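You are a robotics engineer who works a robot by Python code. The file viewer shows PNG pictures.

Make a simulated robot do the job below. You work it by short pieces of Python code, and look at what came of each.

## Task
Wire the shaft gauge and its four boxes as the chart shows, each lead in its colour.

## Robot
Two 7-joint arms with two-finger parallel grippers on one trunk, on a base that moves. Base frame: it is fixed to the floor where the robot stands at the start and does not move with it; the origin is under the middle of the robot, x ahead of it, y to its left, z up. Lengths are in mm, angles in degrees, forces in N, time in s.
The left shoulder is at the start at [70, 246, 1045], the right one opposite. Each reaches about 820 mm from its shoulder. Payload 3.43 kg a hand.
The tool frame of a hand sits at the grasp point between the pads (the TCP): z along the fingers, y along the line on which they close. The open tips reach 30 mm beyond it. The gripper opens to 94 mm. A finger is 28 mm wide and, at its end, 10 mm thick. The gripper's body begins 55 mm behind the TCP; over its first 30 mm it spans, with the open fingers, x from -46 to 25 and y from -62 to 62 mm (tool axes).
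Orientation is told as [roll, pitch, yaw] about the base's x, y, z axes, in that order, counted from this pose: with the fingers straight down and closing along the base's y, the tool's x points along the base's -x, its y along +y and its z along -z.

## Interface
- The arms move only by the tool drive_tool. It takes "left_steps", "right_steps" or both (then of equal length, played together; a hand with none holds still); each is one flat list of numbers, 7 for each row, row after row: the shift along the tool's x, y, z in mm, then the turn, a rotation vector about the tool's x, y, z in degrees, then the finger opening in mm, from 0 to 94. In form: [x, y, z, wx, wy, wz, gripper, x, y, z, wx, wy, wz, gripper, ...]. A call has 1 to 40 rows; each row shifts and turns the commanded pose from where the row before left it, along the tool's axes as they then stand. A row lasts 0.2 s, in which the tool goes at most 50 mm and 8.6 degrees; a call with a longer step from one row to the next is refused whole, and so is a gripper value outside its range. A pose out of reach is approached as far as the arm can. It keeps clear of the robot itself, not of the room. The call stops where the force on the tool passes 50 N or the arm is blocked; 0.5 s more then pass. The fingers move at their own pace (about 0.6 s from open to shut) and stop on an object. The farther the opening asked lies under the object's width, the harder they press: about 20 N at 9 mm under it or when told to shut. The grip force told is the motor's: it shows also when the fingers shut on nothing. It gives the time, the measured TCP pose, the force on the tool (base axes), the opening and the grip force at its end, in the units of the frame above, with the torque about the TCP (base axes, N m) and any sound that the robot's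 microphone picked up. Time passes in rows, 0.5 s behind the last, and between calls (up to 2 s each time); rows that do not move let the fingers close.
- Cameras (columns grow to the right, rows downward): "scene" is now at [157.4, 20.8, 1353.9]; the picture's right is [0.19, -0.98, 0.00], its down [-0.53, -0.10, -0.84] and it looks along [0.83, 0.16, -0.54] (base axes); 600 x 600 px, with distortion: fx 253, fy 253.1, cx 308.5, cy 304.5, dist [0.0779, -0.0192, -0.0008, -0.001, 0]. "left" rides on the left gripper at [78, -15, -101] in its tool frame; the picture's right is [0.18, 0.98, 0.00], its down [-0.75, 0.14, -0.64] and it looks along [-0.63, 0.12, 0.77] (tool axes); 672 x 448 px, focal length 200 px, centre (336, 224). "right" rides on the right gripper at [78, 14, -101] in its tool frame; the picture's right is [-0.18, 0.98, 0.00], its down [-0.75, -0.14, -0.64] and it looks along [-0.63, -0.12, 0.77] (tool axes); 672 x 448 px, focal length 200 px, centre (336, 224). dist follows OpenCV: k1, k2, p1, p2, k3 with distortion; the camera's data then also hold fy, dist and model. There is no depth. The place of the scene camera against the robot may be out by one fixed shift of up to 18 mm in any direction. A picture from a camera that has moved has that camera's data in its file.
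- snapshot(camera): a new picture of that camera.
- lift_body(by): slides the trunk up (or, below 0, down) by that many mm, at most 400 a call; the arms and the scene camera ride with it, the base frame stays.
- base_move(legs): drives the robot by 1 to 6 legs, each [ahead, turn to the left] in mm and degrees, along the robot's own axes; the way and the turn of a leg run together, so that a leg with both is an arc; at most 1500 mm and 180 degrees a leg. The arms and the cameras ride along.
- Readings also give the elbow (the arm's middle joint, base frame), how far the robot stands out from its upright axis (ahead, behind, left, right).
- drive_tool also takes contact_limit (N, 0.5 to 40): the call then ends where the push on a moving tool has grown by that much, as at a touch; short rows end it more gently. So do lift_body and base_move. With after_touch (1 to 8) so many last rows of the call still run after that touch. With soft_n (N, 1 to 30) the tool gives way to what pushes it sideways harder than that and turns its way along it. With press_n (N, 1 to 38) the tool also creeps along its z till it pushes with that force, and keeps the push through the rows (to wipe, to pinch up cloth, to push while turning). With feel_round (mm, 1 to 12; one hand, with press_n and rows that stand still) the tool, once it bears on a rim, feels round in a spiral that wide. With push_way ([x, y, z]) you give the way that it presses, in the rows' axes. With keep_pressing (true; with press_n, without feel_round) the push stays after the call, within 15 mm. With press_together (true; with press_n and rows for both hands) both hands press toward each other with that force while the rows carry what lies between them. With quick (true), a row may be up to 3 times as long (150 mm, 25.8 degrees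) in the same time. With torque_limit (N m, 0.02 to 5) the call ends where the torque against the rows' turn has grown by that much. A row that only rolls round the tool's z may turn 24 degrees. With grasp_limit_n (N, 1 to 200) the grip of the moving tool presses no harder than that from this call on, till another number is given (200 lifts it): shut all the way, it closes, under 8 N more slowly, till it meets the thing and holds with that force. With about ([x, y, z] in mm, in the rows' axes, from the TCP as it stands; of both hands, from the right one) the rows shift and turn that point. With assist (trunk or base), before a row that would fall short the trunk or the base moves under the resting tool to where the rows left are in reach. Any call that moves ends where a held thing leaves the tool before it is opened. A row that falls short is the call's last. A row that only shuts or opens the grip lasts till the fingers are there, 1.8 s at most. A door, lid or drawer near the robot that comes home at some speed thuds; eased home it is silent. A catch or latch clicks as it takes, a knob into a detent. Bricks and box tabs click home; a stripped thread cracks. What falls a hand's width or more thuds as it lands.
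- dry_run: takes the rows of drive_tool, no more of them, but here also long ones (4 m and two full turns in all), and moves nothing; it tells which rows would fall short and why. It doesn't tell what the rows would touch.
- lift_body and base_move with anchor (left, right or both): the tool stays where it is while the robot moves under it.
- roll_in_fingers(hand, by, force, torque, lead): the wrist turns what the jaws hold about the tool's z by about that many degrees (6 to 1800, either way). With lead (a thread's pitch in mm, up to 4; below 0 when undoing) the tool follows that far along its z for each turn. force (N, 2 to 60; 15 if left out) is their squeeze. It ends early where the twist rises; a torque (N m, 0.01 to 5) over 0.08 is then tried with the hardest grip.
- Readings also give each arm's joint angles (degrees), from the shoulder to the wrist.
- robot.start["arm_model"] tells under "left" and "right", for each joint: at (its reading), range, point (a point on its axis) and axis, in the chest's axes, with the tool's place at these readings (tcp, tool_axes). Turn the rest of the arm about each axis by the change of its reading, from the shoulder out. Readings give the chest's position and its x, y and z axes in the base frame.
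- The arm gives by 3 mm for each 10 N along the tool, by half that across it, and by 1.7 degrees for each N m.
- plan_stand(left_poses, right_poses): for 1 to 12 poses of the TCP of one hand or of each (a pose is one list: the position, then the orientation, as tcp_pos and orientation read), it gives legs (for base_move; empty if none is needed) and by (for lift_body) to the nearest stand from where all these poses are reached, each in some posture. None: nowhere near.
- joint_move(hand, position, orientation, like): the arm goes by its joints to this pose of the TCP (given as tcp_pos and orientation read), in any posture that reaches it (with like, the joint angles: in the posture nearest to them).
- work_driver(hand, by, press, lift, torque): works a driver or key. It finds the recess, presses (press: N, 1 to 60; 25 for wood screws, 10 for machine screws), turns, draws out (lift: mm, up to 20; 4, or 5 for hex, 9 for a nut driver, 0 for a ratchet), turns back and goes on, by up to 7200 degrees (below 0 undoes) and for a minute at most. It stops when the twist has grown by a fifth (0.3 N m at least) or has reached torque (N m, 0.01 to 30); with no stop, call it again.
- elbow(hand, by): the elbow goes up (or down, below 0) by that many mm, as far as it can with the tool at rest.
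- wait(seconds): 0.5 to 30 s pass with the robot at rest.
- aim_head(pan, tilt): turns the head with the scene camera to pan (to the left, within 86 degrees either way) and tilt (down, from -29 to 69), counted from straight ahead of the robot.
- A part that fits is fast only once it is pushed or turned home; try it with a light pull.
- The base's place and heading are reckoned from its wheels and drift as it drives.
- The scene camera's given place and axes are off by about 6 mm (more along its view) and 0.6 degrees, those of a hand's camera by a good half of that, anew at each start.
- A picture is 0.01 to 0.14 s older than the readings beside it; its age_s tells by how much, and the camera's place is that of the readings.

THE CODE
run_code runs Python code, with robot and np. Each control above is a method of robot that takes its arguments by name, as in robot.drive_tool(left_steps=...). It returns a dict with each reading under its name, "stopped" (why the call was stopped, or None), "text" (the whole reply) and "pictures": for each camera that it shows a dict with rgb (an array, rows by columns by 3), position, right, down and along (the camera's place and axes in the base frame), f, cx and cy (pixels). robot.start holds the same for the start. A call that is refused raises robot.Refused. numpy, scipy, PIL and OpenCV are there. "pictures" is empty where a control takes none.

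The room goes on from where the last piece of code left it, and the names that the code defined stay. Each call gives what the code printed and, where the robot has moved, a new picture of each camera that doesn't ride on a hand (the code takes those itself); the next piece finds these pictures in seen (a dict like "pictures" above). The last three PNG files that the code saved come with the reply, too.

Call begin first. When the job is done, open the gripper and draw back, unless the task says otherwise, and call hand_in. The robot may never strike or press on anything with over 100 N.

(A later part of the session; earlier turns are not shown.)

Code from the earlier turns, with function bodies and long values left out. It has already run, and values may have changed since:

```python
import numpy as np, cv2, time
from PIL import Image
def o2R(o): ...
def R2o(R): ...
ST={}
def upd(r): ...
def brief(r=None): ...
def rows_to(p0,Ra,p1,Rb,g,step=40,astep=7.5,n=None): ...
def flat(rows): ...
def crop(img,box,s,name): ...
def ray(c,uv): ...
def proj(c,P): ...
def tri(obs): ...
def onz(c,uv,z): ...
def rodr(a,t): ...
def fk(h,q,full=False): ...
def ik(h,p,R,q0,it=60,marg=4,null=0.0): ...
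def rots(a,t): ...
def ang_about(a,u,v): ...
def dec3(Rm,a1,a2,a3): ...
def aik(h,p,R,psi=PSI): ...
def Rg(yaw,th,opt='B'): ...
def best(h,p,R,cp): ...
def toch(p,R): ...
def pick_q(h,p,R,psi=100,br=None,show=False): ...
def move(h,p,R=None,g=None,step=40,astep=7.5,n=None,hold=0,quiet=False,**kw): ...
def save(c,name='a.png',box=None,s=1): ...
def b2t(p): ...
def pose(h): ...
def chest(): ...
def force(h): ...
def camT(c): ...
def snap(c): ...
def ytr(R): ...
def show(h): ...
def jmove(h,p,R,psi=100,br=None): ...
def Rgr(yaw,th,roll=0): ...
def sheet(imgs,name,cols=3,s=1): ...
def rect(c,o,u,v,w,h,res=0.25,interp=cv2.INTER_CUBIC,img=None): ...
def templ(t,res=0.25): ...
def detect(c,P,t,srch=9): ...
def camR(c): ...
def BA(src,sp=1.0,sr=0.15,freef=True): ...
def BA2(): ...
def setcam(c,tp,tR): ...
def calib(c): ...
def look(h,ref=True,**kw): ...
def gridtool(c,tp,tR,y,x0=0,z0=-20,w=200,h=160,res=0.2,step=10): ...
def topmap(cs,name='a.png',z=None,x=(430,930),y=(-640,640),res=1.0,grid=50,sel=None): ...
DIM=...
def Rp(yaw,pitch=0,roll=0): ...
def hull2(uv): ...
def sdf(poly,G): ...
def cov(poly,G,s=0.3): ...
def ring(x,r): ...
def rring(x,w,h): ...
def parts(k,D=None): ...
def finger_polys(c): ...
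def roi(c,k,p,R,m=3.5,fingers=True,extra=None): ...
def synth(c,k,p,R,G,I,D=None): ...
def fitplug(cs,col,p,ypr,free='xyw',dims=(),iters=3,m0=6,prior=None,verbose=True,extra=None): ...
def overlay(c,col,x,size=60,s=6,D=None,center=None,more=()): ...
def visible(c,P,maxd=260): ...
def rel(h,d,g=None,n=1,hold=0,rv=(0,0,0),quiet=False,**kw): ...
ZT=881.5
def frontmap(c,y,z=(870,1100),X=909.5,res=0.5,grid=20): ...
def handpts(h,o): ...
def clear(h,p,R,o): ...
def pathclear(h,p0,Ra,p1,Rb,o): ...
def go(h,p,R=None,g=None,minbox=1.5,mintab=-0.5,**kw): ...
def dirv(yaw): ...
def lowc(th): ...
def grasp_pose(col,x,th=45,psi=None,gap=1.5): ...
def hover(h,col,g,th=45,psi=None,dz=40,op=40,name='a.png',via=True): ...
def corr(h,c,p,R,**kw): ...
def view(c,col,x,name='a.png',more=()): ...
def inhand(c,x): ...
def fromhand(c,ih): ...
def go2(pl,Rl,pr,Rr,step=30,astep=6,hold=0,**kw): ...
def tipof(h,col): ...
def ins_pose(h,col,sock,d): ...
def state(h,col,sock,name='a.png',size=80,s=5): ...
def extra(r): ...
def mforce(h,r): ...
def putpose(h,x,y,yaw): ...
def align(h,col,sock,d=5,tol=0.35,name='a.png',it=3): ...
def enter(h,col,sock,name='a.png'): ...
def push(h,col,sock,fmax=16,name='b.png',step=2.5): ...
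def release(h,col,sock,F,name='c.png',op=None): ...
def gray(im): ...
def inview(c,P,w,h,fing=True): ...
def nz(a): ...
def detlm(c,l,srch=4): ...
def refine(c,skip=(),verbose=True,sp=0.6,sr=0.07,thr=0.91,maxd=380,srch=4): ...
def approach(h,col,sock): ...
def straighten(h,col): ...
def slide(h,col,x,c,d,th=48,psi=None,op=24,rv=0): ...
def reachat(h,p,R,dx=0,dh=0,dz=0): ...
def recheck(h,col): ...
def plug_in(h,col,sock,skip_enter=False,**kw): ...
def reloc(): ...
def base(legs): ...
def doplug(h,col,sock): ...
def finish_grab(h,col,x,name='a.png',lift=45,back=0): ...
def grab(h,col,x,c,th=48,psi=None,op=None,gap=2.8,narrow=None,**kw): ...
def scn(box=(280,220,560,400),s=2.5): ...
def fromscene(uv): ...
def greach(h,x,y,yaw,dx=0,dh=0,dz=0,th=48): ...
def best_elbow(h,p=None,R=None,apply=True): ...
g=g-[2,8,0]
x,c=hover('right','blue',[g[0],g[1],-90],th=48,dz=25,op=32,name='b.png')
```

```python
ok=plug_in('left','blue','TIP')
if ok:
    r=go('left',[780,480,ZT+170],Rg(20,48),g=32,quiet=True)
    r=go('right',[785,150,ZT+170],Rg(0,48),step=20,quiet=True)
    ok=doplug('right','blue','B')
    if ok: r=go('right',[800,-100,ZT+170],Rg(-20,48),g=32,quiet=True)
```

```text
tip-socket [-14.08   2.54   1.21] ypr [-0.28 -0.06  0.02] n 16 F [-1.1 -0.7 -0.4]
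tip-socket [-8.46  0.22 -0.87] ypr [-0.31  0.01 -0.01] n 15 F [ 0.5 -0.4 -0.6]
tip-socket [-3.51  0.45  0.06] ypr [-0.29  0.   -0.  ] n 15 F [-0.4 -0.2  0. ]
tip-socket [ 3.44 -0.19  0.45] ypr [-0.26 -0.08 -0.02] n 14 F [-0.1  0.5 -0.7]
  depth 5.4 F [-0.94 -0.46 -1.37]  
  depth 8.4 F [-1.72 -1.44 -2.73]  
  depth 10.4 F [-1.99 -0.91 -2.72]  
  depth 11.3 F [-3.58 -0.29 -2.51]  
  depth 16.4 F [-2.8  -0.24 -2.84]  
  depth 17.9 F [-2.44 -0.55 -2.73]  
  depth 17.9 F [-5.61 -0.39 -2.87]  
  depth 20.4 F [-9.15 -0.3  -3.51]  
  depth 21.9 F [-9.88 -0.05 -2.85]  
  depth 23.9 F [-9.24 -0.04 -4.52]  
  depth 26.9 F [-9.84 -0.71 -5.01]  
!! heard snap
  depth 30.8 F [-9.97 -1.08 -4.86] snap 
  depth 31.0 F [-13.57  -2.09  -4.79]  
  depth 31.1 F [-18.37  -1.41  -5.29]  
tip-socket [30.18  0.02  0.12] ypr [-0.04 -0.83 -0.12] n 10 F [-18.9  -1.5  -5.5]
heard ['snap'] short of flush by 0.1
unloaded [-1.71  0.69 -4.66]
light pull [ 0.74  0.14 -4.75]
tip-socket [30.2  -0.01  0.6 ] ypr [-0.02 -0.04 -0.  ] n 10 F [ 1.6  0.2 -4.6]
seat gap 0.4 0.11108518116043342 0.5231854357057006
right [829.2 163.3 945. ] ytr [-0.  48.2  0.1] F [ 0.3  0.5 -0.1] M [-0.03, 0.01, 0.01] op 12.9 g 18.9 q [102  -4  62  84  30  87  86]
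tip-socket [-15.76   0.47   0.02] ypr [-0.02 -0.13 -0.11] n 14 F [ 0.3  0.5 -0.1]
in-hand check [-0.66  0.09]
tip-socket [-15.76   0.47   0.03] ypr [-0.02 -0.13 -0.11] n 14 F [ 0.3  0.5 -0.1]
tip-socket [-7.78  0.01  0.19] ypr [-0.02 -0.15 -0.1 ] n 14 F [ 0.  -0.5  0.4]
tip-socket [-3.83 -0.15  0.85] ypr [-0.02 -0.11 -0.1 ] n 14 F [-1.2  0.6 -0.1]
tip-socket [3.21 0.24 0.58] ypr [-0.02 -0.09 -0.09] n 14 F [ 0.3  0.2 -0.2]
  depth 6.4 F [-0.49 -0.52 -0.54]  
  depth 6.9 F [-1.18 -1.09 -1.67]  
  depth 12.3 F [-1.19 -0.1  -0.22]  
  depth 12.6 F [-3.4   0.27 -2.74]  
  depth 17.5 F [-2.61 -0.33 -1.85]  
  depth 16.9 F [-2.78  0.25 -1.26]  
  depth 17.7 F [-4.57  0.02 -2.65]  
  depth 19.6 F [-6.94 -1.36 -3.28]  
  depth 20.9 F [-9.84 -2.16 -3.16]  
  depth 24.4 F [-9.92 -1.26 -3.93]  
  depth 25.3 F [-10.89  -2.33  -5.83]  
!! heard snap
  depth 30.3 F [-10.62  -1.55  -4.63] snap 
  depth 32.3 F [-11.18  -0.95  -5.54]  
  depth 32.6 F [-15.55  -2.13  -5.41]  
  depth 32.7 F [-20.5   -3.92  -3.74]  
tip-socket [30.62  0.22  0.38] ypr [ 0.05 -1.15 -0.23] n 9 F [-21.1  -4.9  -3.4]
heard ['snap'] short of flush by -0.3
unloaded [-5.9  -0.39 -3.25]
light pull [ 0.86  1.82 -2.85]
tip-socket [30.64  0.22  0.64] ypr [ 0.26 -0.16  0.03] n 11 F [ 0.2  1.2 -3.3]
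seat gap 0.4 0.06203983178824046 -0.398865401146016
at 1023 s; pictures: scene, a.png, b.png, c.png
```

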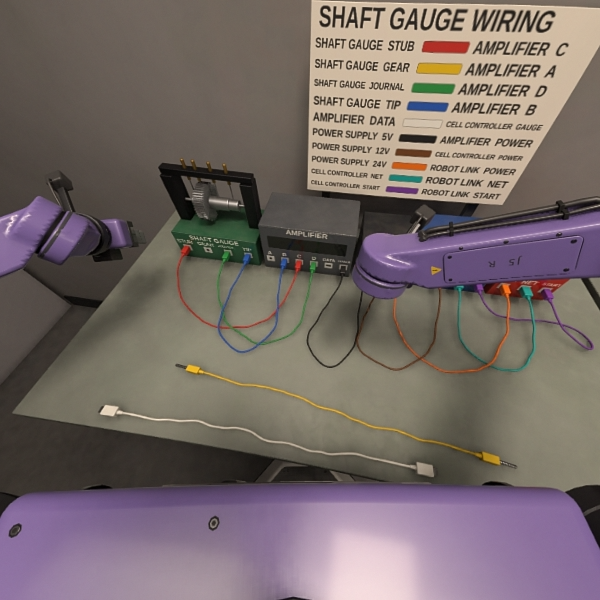

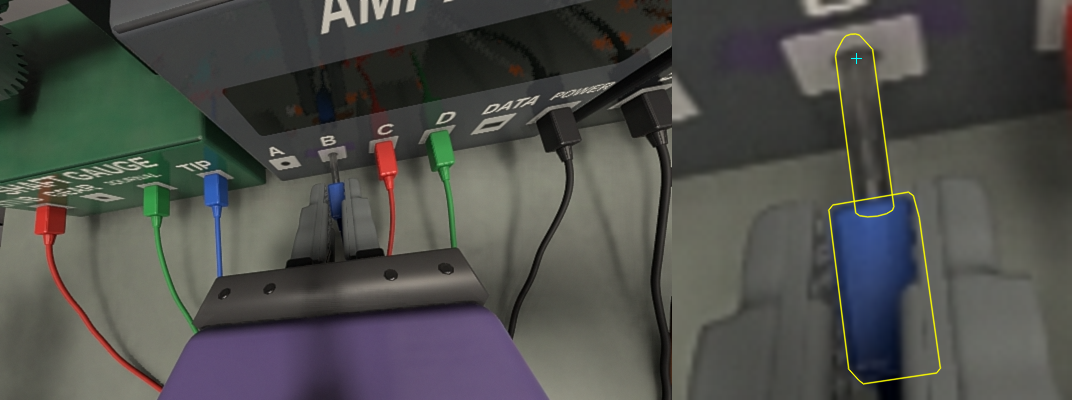

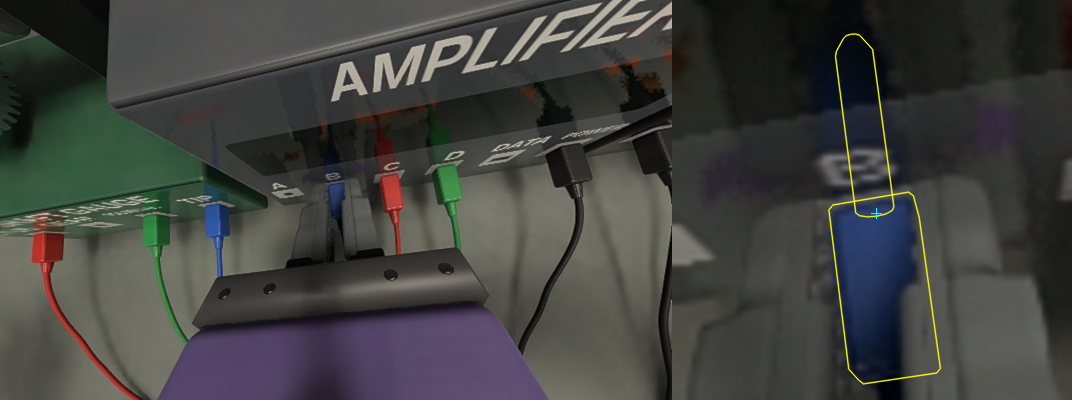

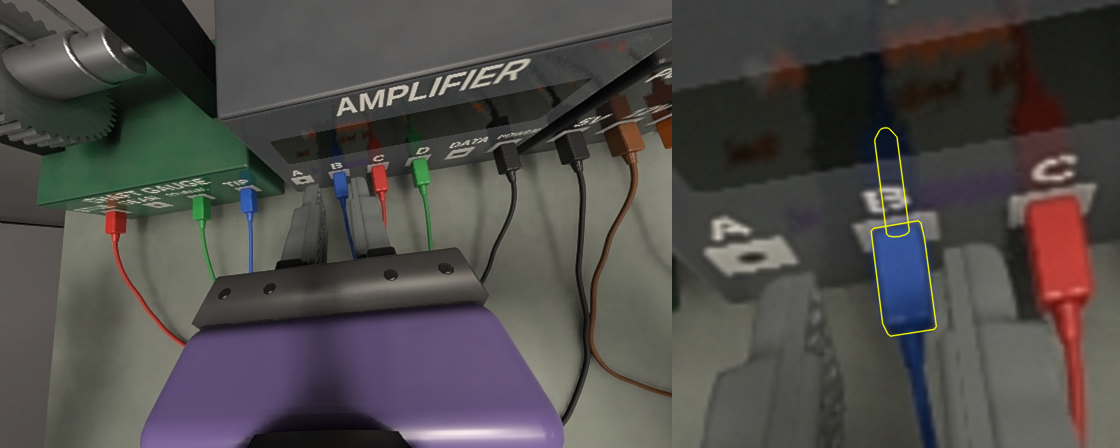

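```python
base([[-70,0]])
x,c=hover('left','yellow',[574,305,83],th=48,dz=25,op=32,name='b.png')
if grab('left','yellow',x,c,op=25,name='a.png',lift=30):
    r=go('left',[610,480,ZT+62],Rg(80,48),step=12)
```

```text
left 8 [-0.81  1.88  0.76] [ 0.04 -0.02 -0.01]
right 20 [-0.63  1.2   0.64] [-0.08  0.    0.06]
chest [ 209.28  -12.05 1167.3 ] heading 9.706562054277951
left [ 712.6  467.1 1051.8] ytr [20.  48.1  0. ] F [0.2 0.5 0.5] M [0.01, 0.05, -0.03] op 31.9 g 0.0 q [139  76  39 116  40  61  45]
right [ 730.7 -109.5 1051.8] ytr [-20.3  47.9   0.1] F [-0.3 -0.1 -0.7] M [-0.01, 0.02, 0.0] op 32.1 g 0.0 q [130  38  54 127  33 101  86]
left [571.3 289.3 934.5] ytr [83.  47.9  0.2] F [-1.  -0.5  0.6] M [0.01, 0.01, 0.04] op 31.9 g 0.0 q [112  31  49 124  30 127 117]
refine: no landmarks
yellow pose [570.46 295.95 887.5   83.94   0.     0.  ] rms 2.5 {}
refit [-1.26  0.02 -0.06]
err [-0.71  1.54  0.56]
!! stopped: stopped in row 17 (left hand): the force on the tool changed by as much as was asked; the commanded pose now lies on the row's line, as far along as the tool got
touch at -1.1 above expected
left [568.3 278.6 910.7] ytr [84.1 47.8 -0.4] F [-0.2  0.5  0.5] M [0.04, 0.0, 0.01] op 13.0 g 20.2 q [108  28  50 122  30 127 120]
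z 911.41 expected 911.37 n 0
yellow pose [569.98 296.7  887.5   84.81   0.     0.  ] rms 3.0 {}
tip in hand [24.24 -0.39 62.34] tilt 47.836502907685905
finger gap 1.6
left [565.3 269.2 940.9] ytr [83.9 47.8 -0.3] F [-0.7 -0.1 -0.5] M [0.0, 0.03, -0.02] op 13.0 g 20.6 q [112  28  52 124  32 130 118]
left [610.6 481.1 944.8] ytr [80.1 48.   0.3] F [0.5 0.2 0.1] M [-0.01, 0.01, -0.03] op 12.9 g 20.2 q [124  58  33 117  20 107  98]
at 1042 s; pictures: scene, b.png, a.png
```

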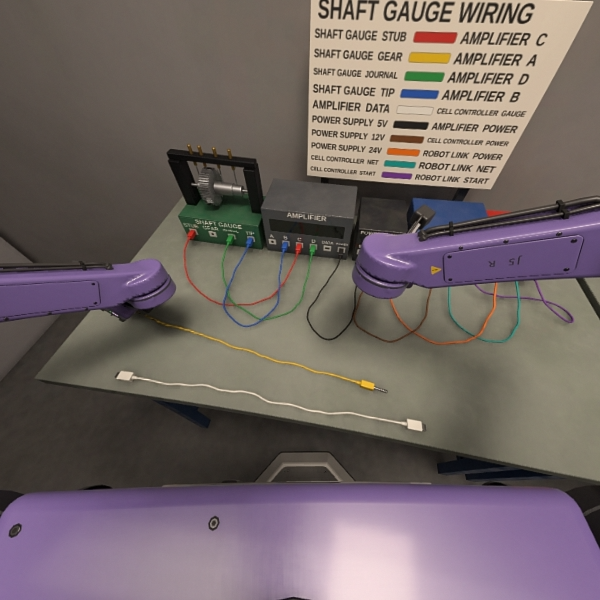

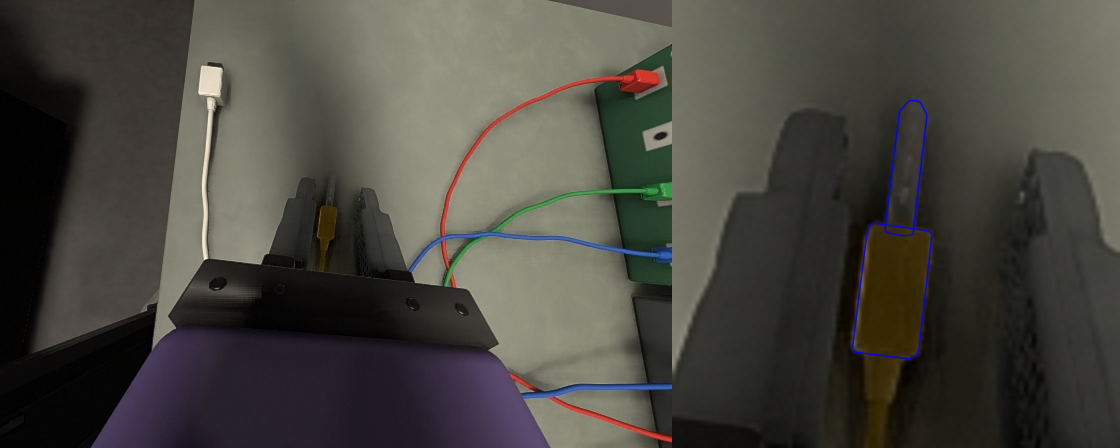

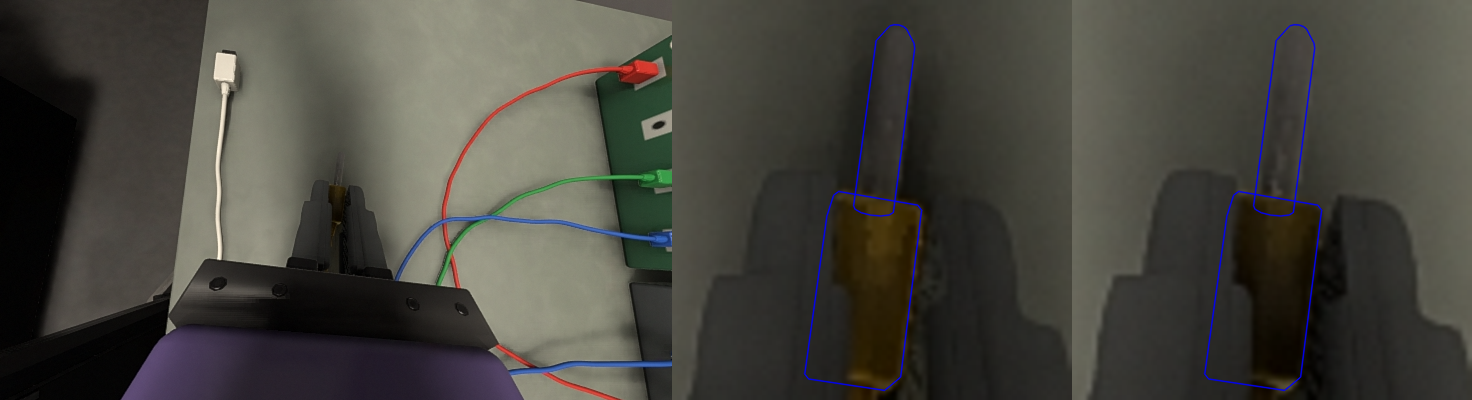

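```python
g=fromscene((368,385));gw=fromscene((415,425));print(g,gw)
g=g-(gw-[465,-190,gw[2]]);g2=fromscene((385,390))-fromscene((355,381));yw=np.degrees(np.arctan2(g2[1],g2[0]));print(g,yw)
r=go('right',[640,-90,ZT+140],Rg(-65,48),quiet=True)
x,c=hover('right','yellow',[g[0],g[1],yw],th=48,dz=25,op=32,name='b.png')
```

```text
[535.4  -85.83 889.5 ] [ 474.16 -177.48  889.5 ]
[526.24 -98.35 889.5 ] -97.03508605167731
right [528.4 -80.5 935. ] ytr [-97.4  47.9   0.2] F [-0.2  0.6  0.3] M [0.02, 0.0, -0.02] op 32.1 g 0.1 q [100  14  64 114  54 141 149]
refine: no landmarks
yellow pose [528.25 -95.64 887.5  -98.03   0.     0.  ] rms 6.6 {}
at 1046 s; pictures: scene, b.png
```

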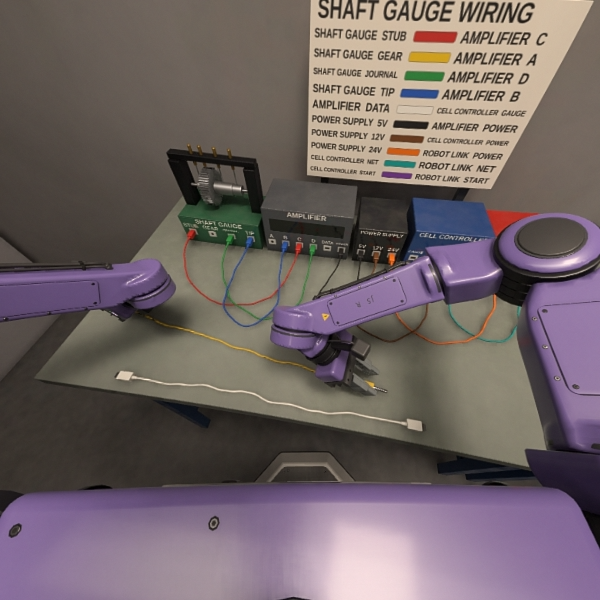

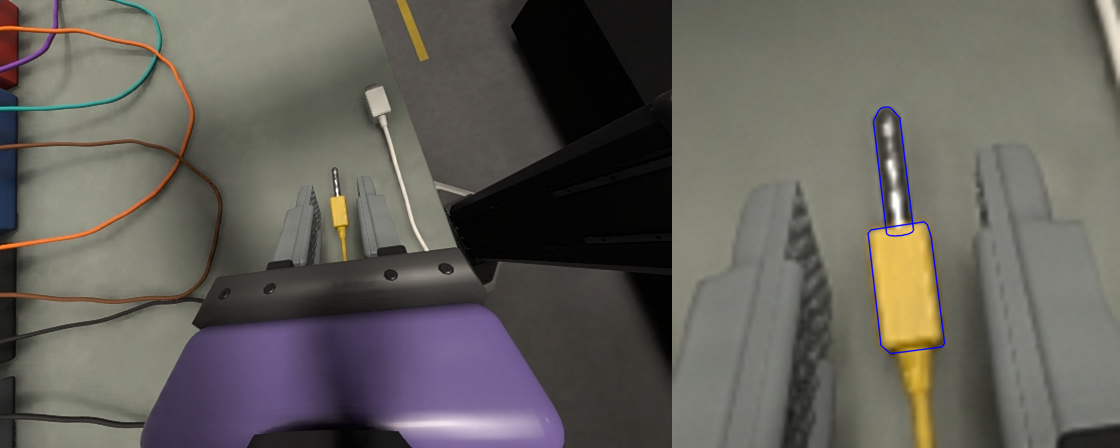

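```python
if grab('right','yellow',x,c,op=25,gap=3.2,name='a.png'):
    r=go2([640,470,ZT+180],Rg(60,48),[610,-50,ZT+180],Rg(-70,48),step=20,astep=5)
    r=go2([720,390,ZT+200],Rg(0,48),[720,0,ZT+200],Rg(0,48),step=20,astep=5)
    base([[70,0],[0,3]])
    r=go('left',[785,391,ZT+130],Rg(0,48),step=20,quiet=True)
    approach('left','yellow','GEAR');d=recheck('left','yellow')
```

```text
refit [ 0.2   0.73 -0.1 ]
err [ 0.17 -0.83 -0.63]
!! stopped: stopped in row 17 (right hand): the force on the tool changed by as much as was asked; the commanded pose now lies on the row's line, as far along as the tool got
touch at 0.0 above expected
right [532.6 -75.4 911.5] ytr [-97.8  47.9   0.1] F [-0.3 -0.3  0. ] M [-0.03, 0.01, -0.02] op 13.0 g 20.5 q [ 96  13  63 110  53 139 150]
z 912.26 expected 911.36 n 0
yellow pose [528.74 -95.81 887.5  -97.31   0.     0.  ] rms 8.2 {}
tip in hand [25.88 -0.05 64.58] tilt 47.87333722041642
finger gap 4.4
right [532.2 -67.4 956.9] ytr [-97.8  47.9   0.1] F [-1.   0.  -1.1] M [0.04, 0.02, -0.01] op 13.0 g 19.9 q [102  13  66 112  56 143 146]
left [ 640.8  469.2 1060.7] ytr [60.1 48.  -0.1] F [-0.3 -0.3 -0.3] M [0.0, 0.02, 0.02] op 12.9 g 20.3 q [145  66  33 123  25 102  72]
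right [ 610.1  -50.5 1061.5] ytr [-70.   48.   -0.1] F [ 0.1  0.6 -0.6] M [0.01, 0.02, 0.06] op 12.9 g 20.9 q [127   9  63 110  55 140 112]
left [ 720.1  388.7 1082.5] ytr [ 0.2 48.1  0.3] F [-0.   0.6 -0.4] M [0.0, 0.0, 0.01] op 13.0 g 19.9 q [141  73  41 118  58  52  30]
right [ 720.     0.4 1083.8] ytr [ 0.1 48.1  0.3] F [0.3 0.3 0.1] M [0.02, 0.02, -0.02] op 12.9 g 20.1 q [126  28  64 121  38  92  78]
left 10 [-0.13  0.39  0.1 ] [ 0.04 -0.    0.01]
right 16 [0.27 0.44 0.7 ] [-0.13  0.03 -0.02]
chest [ 275.7    -0.28 1168.  ] heading 12.735579644845403
left [ 767.1  427.5 1083.2] ytr [ 3.4 48.1  0.3] F [-0.1  0.   0.1] M [0.01, 0.04, -0.01] op 12.9 g 20.1 q [141  73  41 118  58  52  30]
right [ 786.6   39.1 1082.6] ytr [ 2.9 48.1  0.4] F [-0.7  0.9 -0.2] M [0.02, 0.0, -0.02] op 12.9 g 19.7 q [126  28  64 121  38  92  79]
left [832.5 392.3 940.8] ytr [ 0.1 47.6  0.1] F [-0.4  1.  -0.1] M [0.02, -0.03, -0.02] op 12.9 g 20.1 q [113  55  46 104  40  32  59]
tip-socket [-14.21   0.29  -2.2 ] ypr [-0.   -0.21 -0.23] n 10 F [-0.4  1.  -0.1]
in-hand check [-0.15 -0.04]
at 1068 s; pictures: scene, a.png, b.png
```

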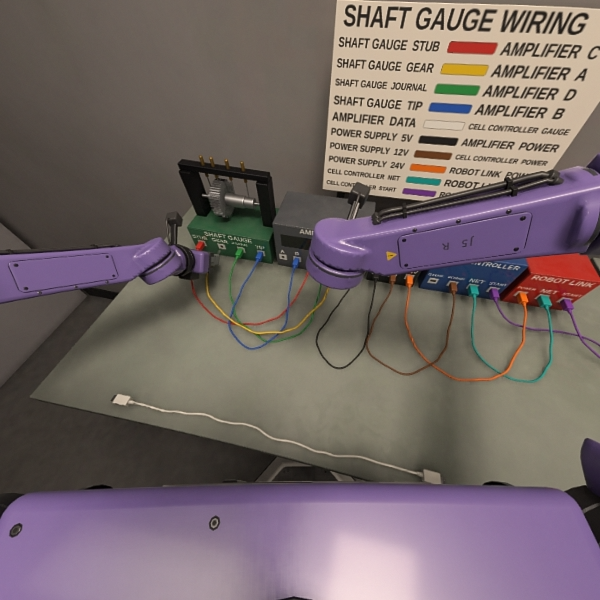

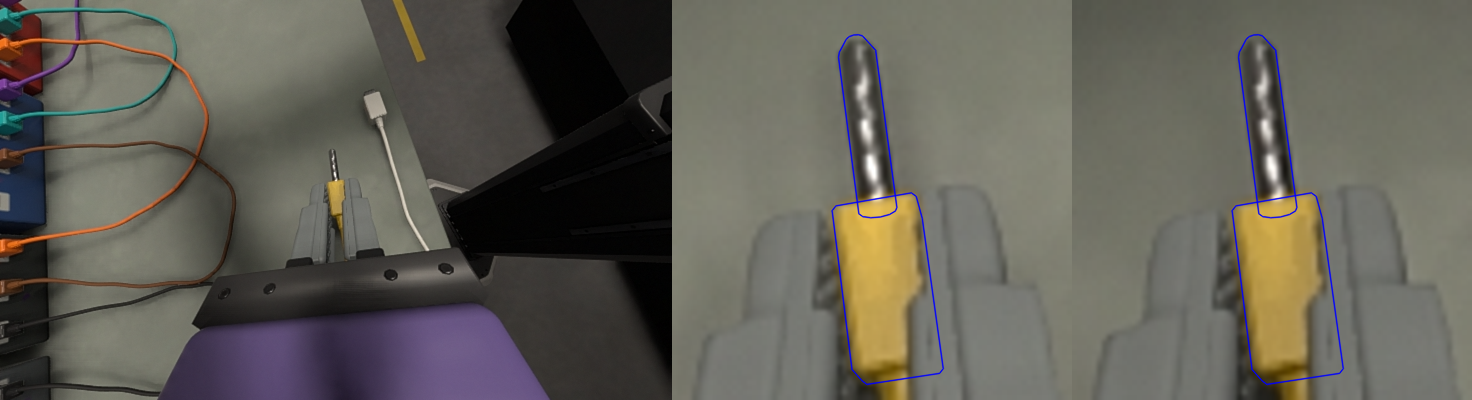

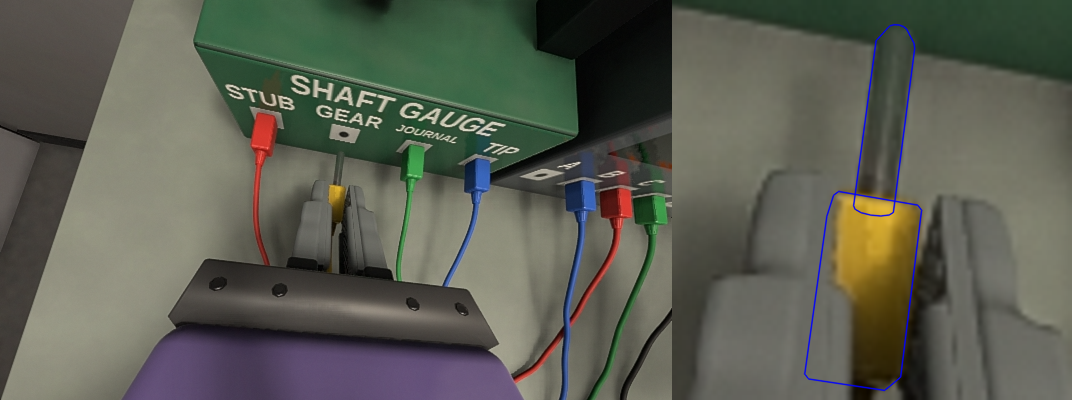

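```python
ok=plug_in('left','yellow','GEAR')
if ok:
    r=go('left',[770,520,ZT+170],Rg(20,48),g=32,quiet=True)
    r=go('right',[785,195,ZT+170],Rg(0,48),step=20,quiet=True)
    ok=doplug('right','yellow','A')
    if ok: r=go('right',[800,-80,ZT+170],Rg(-20,48),g=32,quiet=True)
```

```text
tip-socket [-14.21   0.29  -2.2 ] ypr [-0.   -0.21 -0.23] n 10 F [-0.4  1.  -0.1]
tip-socket [-7.56 -0.21  0.49] ypr [ 0.02 -0.25 -0.25] n 10 F [ 0.1 -0.  -0.1]
tip-socket [-4.35 -0.08 -0.05] ypr [ 0.04 -0.2  -0.24] n 10 F [-0.4 -0.3 -0.2]
tip-socket [ 3.45 -0.05 -0.35] ypr [ 0.11 -0.04 -0.22] n 10 F [-0.   0.8  0.6]
  depth 5.1 F [-1.51  1.45  2.65]  
  depth 7.4 F [-1.58  1.18  1.61]  
  depth 10.8 F [-2.32  1.48  2.73]  
  depth 11.7 F [-3.8  1.6  2.5]  
  depth 15.2 F [-2.85  1.85  1.35]  
  depth 16.8 F [-2.98  0.69  1.49]  
  depth 17.1 F [-5.21  1.16  1.08]  
  depth 18.6 F [-7.6   1.65  1.47]  
  depth 20.1 F [-10.79   1.61   2.69]  
  depth 24.9 F [-7.92  0.85  0.83]  
  depth 26.3 F [-8.04  1.95  1.31]  
!! heard snap
  depth 29.6 F [-7.76  1.31  0.55] snap 
  depth 29.8 F [-12.77   0.8    0.97]  
  depth 29.8 F [-16.61   1.74   1.23]  
tip-socket [30.31  0.21 -0.32] ypr [ 0.25 -0.8  -0.19] n 6 F [-17.4   3.    0.7]
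heard ['snap'] short of flush by -0.0
unloaded [-3.03  1.96  0.08]
light pull [1.25 2.52 0.19]
tip-socket [30.28  0.18 -0.18] ypr [ 0.19 -0.15 -0.15] n 6 F [1.3 3.3 0.3]
seat gap 0.7 -0.13522311785885677 0.9960538265933634
right [829.4 206.4 944.3] ytr [ 0.2 47.8 -0.2] F [-0.1 -0.2 -0.6] M [-0.01, 0.0, -0.02] op 12.9 g 20.0 q [101  -8  61  77  33  86  84]
tip-socket [-12.75   0.48  -0.05] ypr [ 0.15 -0.03  0.2 ] n 13 F [-0.1 -0.2 -0.6]
in-hand check [-0.54 -0.73]
tip-socket [-12.75   0.48  -0.05] ypr [ 0.15 -0.03  0.2 ] n 13 F [-0.1 -0.2 -0.6]
tip-socket [-8.87 -0.22  1.  ] ypr [ 0.14 -0.1   0.2 ] n 13 F [-0.3  0.   0.4]
tip-socket [-3.72  0.54 -1.04] ypr [ 0.16 -0.07  0.19] n 13 F [-0.8 -0.4 -0.7]
tip-socket [3.86 0.01 0.5 ] ypr [ 0.23 -0.01  0.24] n 12 F [-0.4  1.5  0.3]
  depth 7.5 F [-0.75  1.8   0.61]  
  depth 9.1 F [-0.17  1.09  0.16]  
  depth 11.0 F [-1.72  1.41 -0.25]  
  depth 12.5 F [-4.04  1.19  0.11]  
  depth 15.5 F [-2.84  2.02 -0.49]  
  depth 17.4 F [-3.2   2.22 -0.25]  
  depth 20.0 F [-6.61  1.63  0.03]  
  depth 19.8 F [-8.2   1.4  -1.91]  
  depth 20.4 F [-10.9    0.96  -0.7 ]  
  depth 24.4 F [-8.36  1.72 -1.97]  
  depth 26.9 F [-8.56  1.68 -1.96]  
!! heard snap
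  depth 30.6 F [-8.15  1.08 -1.89] snap 
  depth 31.1 F [-11.71   0.26  -2.32]  
  depth 29.7 F [-17.07  -1.63  -2.85]  
tip-socket [30.23  0.03  0.53] ypr [-0.16 -0.95  0.16] n 7 F [-17.   -1.9  -2.2]
heard ['snap'] short of flush by 0.1
unloaded [-3.09  2.58  0.21]
light pull [ 0.8   3.03 -0.84]
tip-socket [30.23  0.03  0.73] ypr [-0.03 -0.08  0.3 ] n 8 F [ 1.2  2.5 -2.1]
seat gap 0.6 -0.25002521948403 1.2633767531325186
at 1131 s; pictures: scene, a.png, b.png, c.png
```

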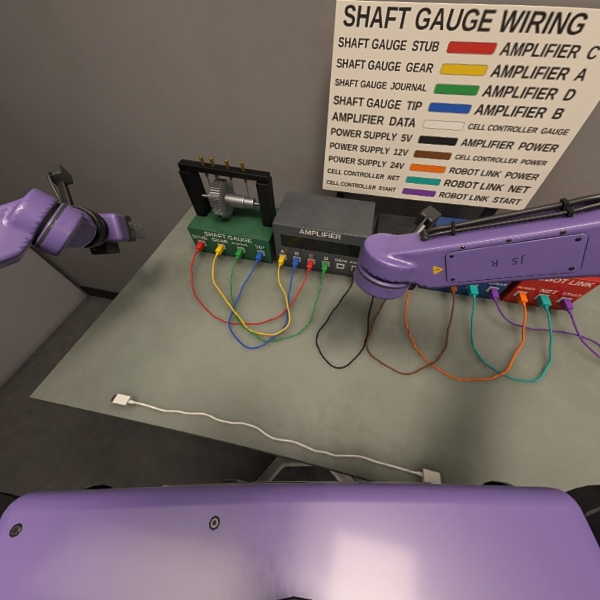

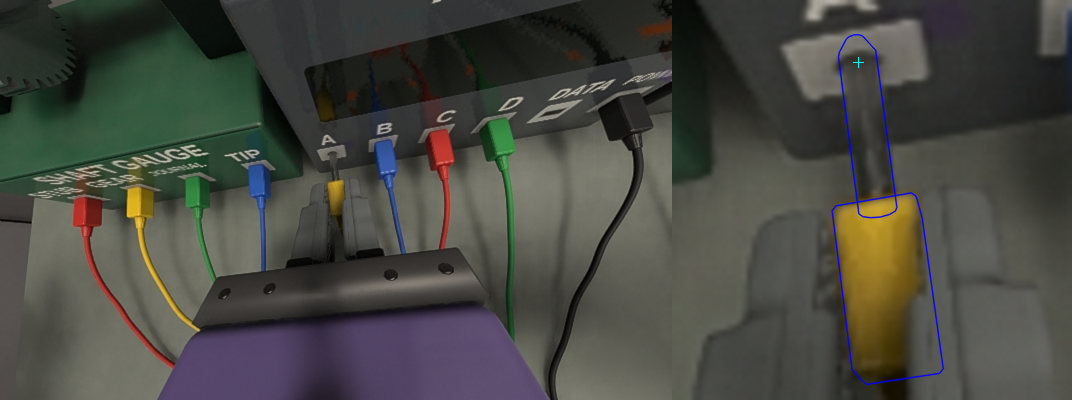

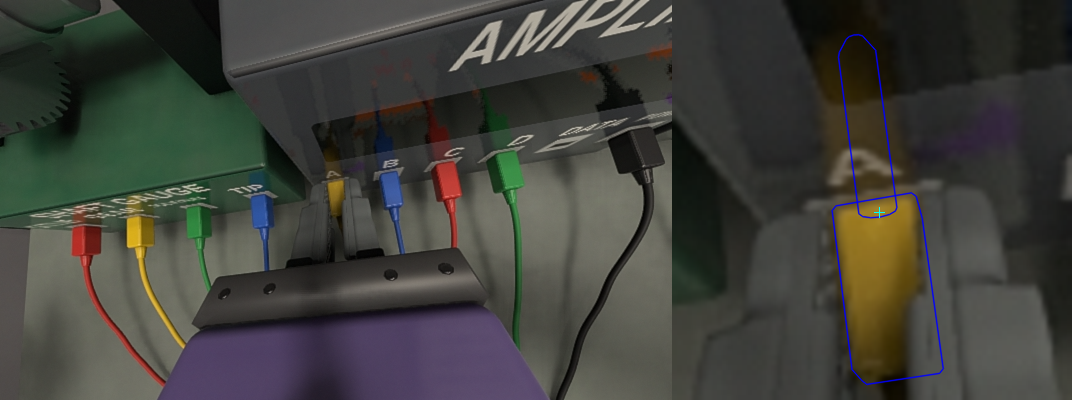

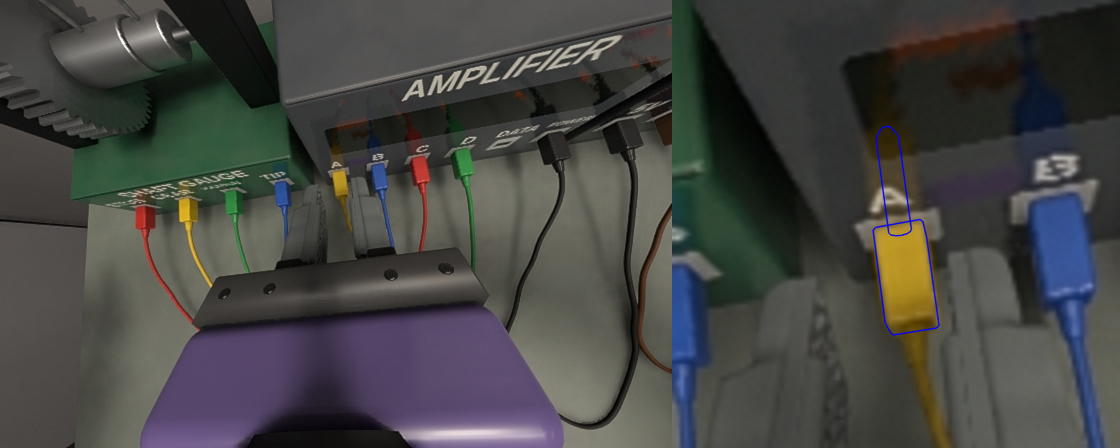

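```python
r=go('right',[790,-120,ZT+190],Rg(0,48),quiet=True);r=go('left',[760,450,ZT+190],Rg(10,48),quiet=True)
base([[0,-12.7],[-200,0]])
print(greach('left',468,430,90),greach('right',467,-190,-90),greach('right',480,-150,-90))
x,c=hover('left','white',[466,425,90],th=48,dz=25,op=40,name='b.png')
cw=[c]
r=rel('left',[35,15,0],n=2,hold=2,quiet=True);cw.append(look('left',verbose=False))
r=rel('left',[-35,-15,0],n=2,hold=2,quiet=True);c=look('left',verbose=False);cw.append(c)
x2,D,_=fitplug(cw[:1],'white',x[:3],x[3:],free='xyw',dims=('L','W','pl','pw'),m0=3,iters=2)
sheet([overlay(k,'white',x2,64,7,D) for k in cw],'a.png')
```

```text
left 10 [ 2.65 -0.77  0.06] [-0.03 -0.   -0.08]
chest [  73.28    0.6  1167.7 ] heading -0.5331642808439987
left [ 646.2  328.9 1073. ] ytr [-3.2 47.7 -0.5] F [-0.4 -0.2  0.6] M [0.0, -0.02, 0.01] op 32.2 g 0.1 q [144  73  37 118  52  55  36]
right [ 544.5 -231.5 1071.4] ytr [-13.9  48.1   0.2] F [ 0.3 -0.2  0.3] M [-0.01, 0.0, 0.0] op 31.9 g 0.2 q [141  60  46 140  31  87  71]
15 30 30
left [464.1 407.8 937.3] ytr [90.1 47.7  0.3] F [-0.4 -0.1 -0.1] M [0.0, 0.05, 0.04] op 40.1 g 0.0 q [128  61  29 127  20 125 109]
refine: no landmarks
white pose [469.19 416.27 887.5   90.28   0.     0.  ] rms 11.5 {}
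white pose [469.39 416.26 887.5   89.93   0.     0.  ] rms 4.9 {'L': np.float64(27.4), 'W': np.float64(17.1), 'pl': np.float64(9.0), 'pw': np.float64(11.8)}
at 1142 s; pictures: scene, b.png, a.png
```

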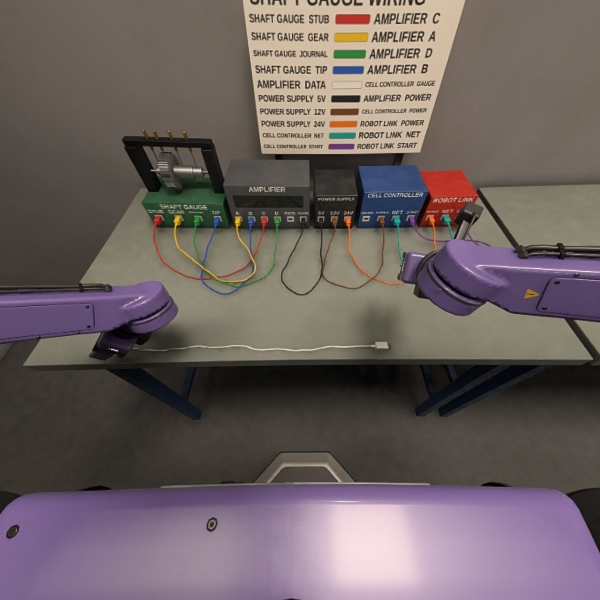

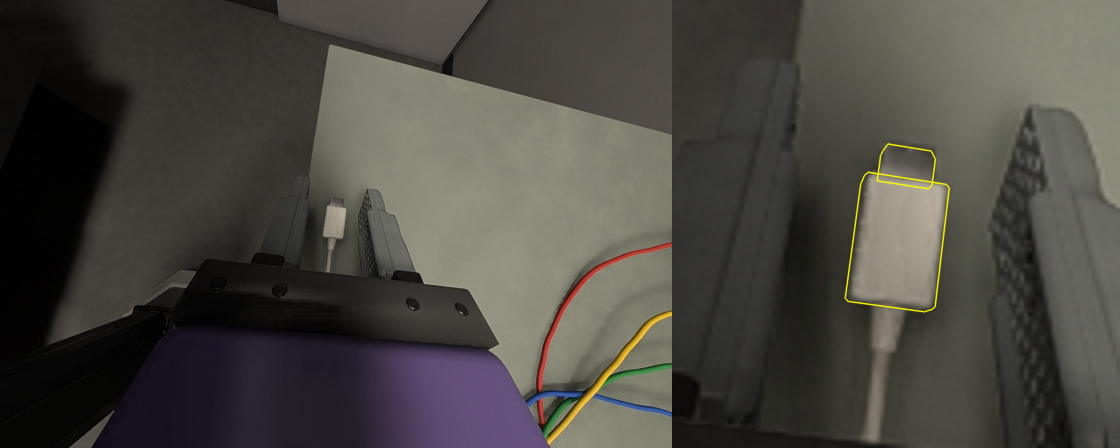

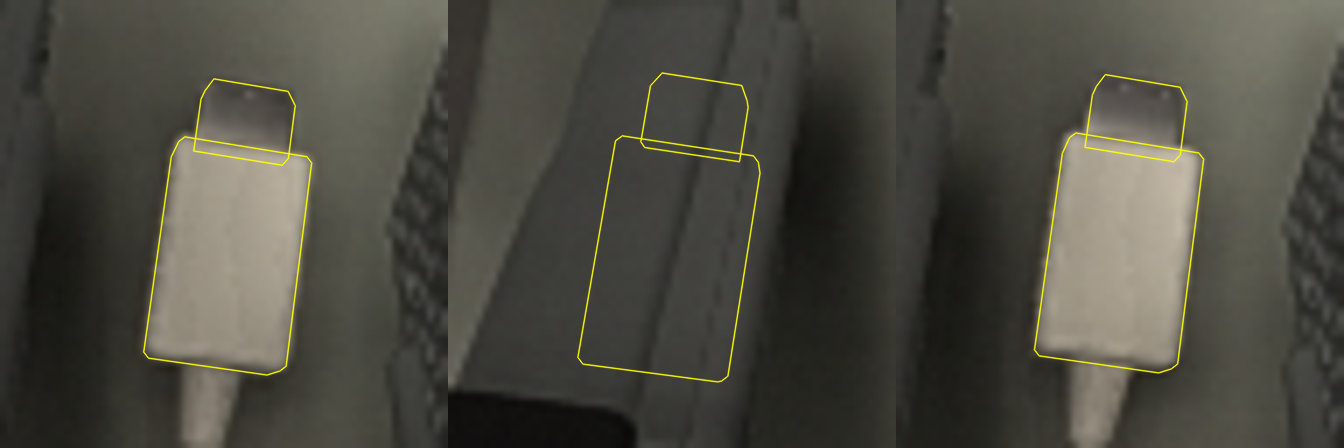

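```python
DIM['h'].update(L=27.4,W=17.2,H=12,pl=9.0,pw=12,ph=4.5)
r=rel('left',[110,0,0],n=4,hold=2,quiet=True);c1=look('left',verbose=False)
x3,D,_=fitplug([c1],'white',x2[:3],x2[3:],free='xy',dims=('H',),m0=5,iters=2)
x4,D2,_=fitplug([c1,cw[0],cw[2]],'white',x2[:3],x2[3:],free='xyzw',dims=('H','W'),m0=4,iters=2)
Image.fromarray(np.hstack([c1['rgb'],overlay(c1,'white',x3,64,7,D)])).save('b.png')
r=rel('left',[-110,0,0],n=4,hold=2,quiet=True);c=look('left',verbose=False);x,_,_=fitplug([c],'white',x2[:3],x2[3:])
ok=grab('left','white',x,c,op=28,gap=3.2,name='a.png',lift=30)
```

```text
white pose [468.61 416.37 887.5   89.93   0.     0.  ] rms 10.7 {'H': np.float64(11.5)}
white pose [468.9  416.21 888.61  89.99   0.     0.  ] rms 7.9 {'H': np.float64(10.2), 'W': np.float64(17.4)}
white pose [468.77 416.65 887.5   90.11   0.     0.  ] rms 5.1 {}
refit [-0.92 -1.28  0.37]
err [ 0.01  0.45 -0.77]
!! stopped: stopped in row 18 (left hand): the force on the tool changed by as much as was asked; the commanded pose now lies on the row's line, as far along as the tool got
touch at 0.2 above expected
left [468.5 396.5 911. ] ytr [90.  48.2 -0.2] F [-0.1  0.6  1.1] M [-0.02, -0.02, 0.03] op 17.0 g 20.7 q [120  57  33 124  22 123 113]
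z 911.25 expected 911.29 n 0
white pose [468.23 416.13 887.5   91.35   0.     0.  ] rms 9.2 {}
tip in hand [10.76 -0.72 47.7 ] tilt 48.19067745368713
finger gap 3.1
left [468.1 389.8 942.3] ytr [90.  48.2 -0.2] F [-0.2  0.7 -1.2] M [-0.01, -0.02, 0.02] op 17.0 g 19.7 q [125  57  33 126  23 127 110]
at 1155 s; pictures: scene, b.png, a.png
```

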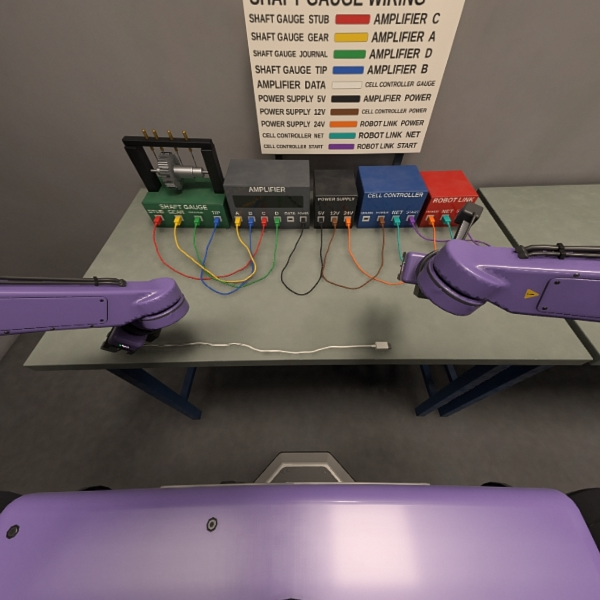

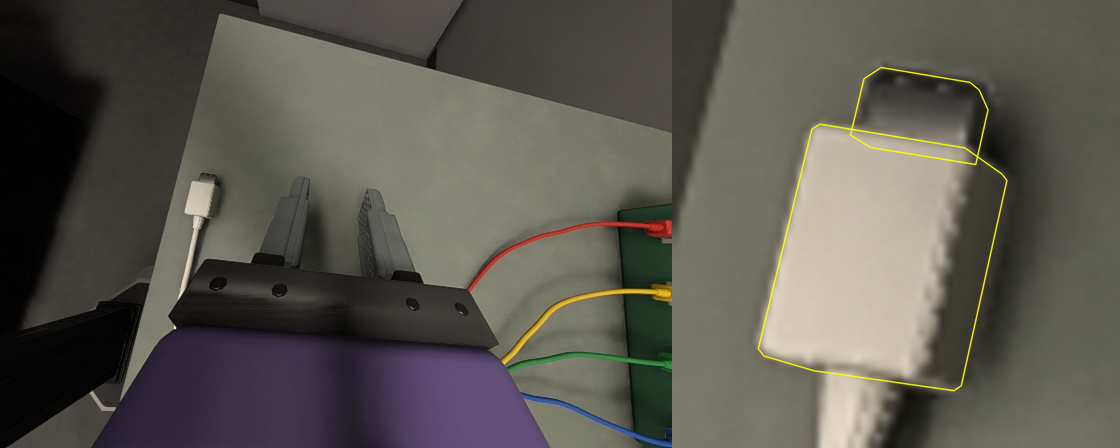

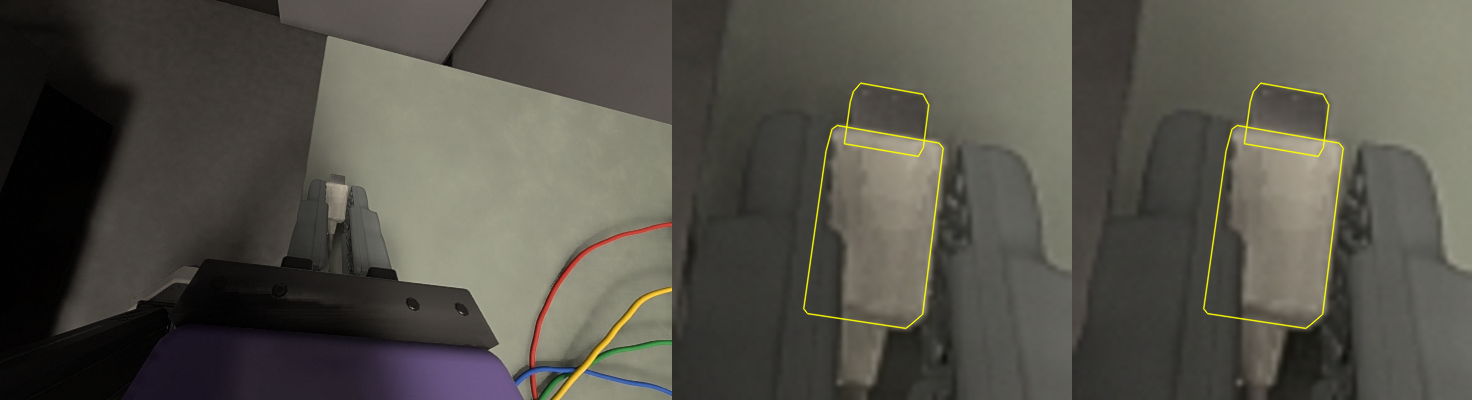

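```python
r=go('right',[540,-190,ZT+140],Rg(-55,48),quiet=True)
x,c=hover('right','white',[467,-188,-90],th=48,dz=25,op=40,name='b.png')
```

```text
right [ 467.  -170.   936.4] ytr [-89.6  48.2   0.1] F [ 0.4  0.5 -0.3] M [0.01, -0.01, 0.02] op 40.0 g 0.0 q [108  17  56 111  44 134 126]
refine: no landmarks
white pose [ 467.51 -187.14  887.5   -90.63    0.      0.  ] rms 5.5 {}
at 1159 s; pictures: scene, b.png
```

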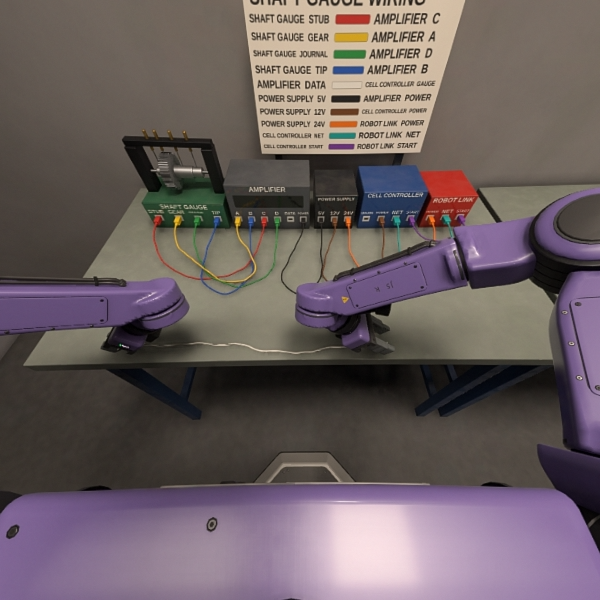

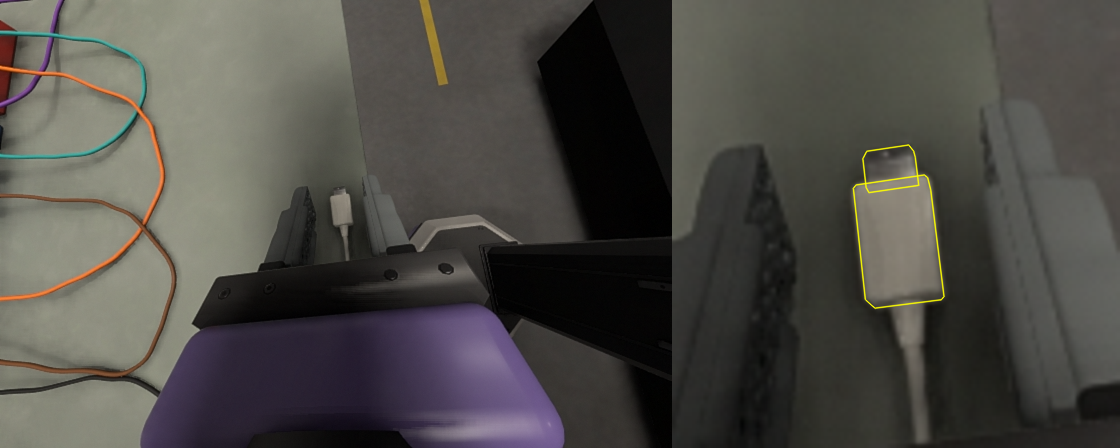

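```python
if grab('right','white',x,c,op=28,gap=3.2,name='a.png'):
    r=go2([540,360,ZT+200],Rg(60,48),[530,-165,ZT+200],Rg(-65,48),step=20,astep=5)
    r=go2([610,220,ZT+230],Rg(0,48),[610,-207,ZT+230],Rg(0,48),step=20,astep=5)
    base([[165,0]])
    r=go('right',[800,-207,ZT+140],Rg(0,48),step=20,quiet=True)
    approach('right','white','GAUGE');d=recheck('right','white')
```

```text
refit [ 0.56 -0.25  0.62]
err [ 0.4  -0.33  1.29]
!! stopped: stopped in row 18 (right hand): the force on the tool changed by as much as was asked; the commanded pose now lies on the row's line, as far along as the tool got
touch at 0.0 above expected
right [ 468.1 -166.4  910.9] ytr [-90.7  48.1   0.1] F [-0.3  0.8  0.2] M [0.0, 0.01, 0.01] op 17.2 g 20.1 q [104  16  55 108  43 133 128]
z 910.86 expected 911.30 n 0
white pose [ 468.01 -188.2   887.5   -91.95    0.      0.  ] rms 8.1 {}
tip in hand [12.    0.47 48.83] tilt 48.10436838004621
finger gap 4.8
right [ 469.9 -158.4  956.8] ytr [-90.7  48.1   0.1] F [0.1 1.1 0.4] M [0.0, 0.04, 0.04] op 17.2 g 19.8 q [110  16  57 110  46 136 124]
left [ 538.4  359.9 1082. ] ytr [59.8 48.3  0.3] F [ 0.5 -0.3  0.5] M [0.0, 0.0, -0.04] op 17.1 g 20.0 q [148  59  36 129  27 118  79]
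right [ 528.9 -165.9 1080.9] ytr [-65.3  47.8   0.1] F [ 0.  -0.8  0.2] M [-0.03, 0.0, -0.02] op 17.2 g 20.2 q [131  21  58 114  46 129  97]
left [ 613.2  216.8 1109.3] ytr [ 0.1 47.6  0.1] F [-0.4  0.1 -0.6] M [-0.02, 0.0, -0.01] op 17.1 g 19.7 q [137  60  52 127  45  72  54]
right [ 611.9 -207.  1112.5] ytr [ 0.2 48.   0.2] F [-0.   0.6  0.6] M [-0.03, 0.01, 0.01] op 17.2 g 20.5 q [132  59  58 126  43  74  54]
left 10 [ 0.02 -0.06  0.42] [ 0.02 -0.11 -0.07]
right 14 [ 0.39 -0.23 -1.01] [-0.13  0.1  -0.05]
chest [ 237.01    0.74 1167.9 ] heading -0.4811986684477426
left [ 774.2  216.8 1109.8] ytr [ 0.2 47.6  0. ] F [ 0.1 -0.3  1.1] M [-0.01, -0.01, -0.01] op 17.1 g 20.2 q [137  60  52 127  45  72  54]
right [ 773.4 -206.5 1113.5] ytr [ 0.2 48.2  0.3] F [-0.9 -1.3  0. ] M [0.01, -0.01, 0.0] op 17.2 g 20.3 q [132  59  58 126  43  74  54]
right [ 848.4 -207.6  943.5] ytr [ 0.  48.1 -0.2] F [-0.2  0.2 -0.4] M [-0.01, -0.01, -0.01] op 17.2 g 19.9 q [107  47  54 109  24  56  74]
tip-socket [-15.3   -0.02   0.35] ypr [ 0.21 -0.08  0.21] n 12 F [-0.2  0.2 -0.4]
in-hand check [ 0.   -0.31]
at 1182 s; pictures: scene, a.png, b.png
```

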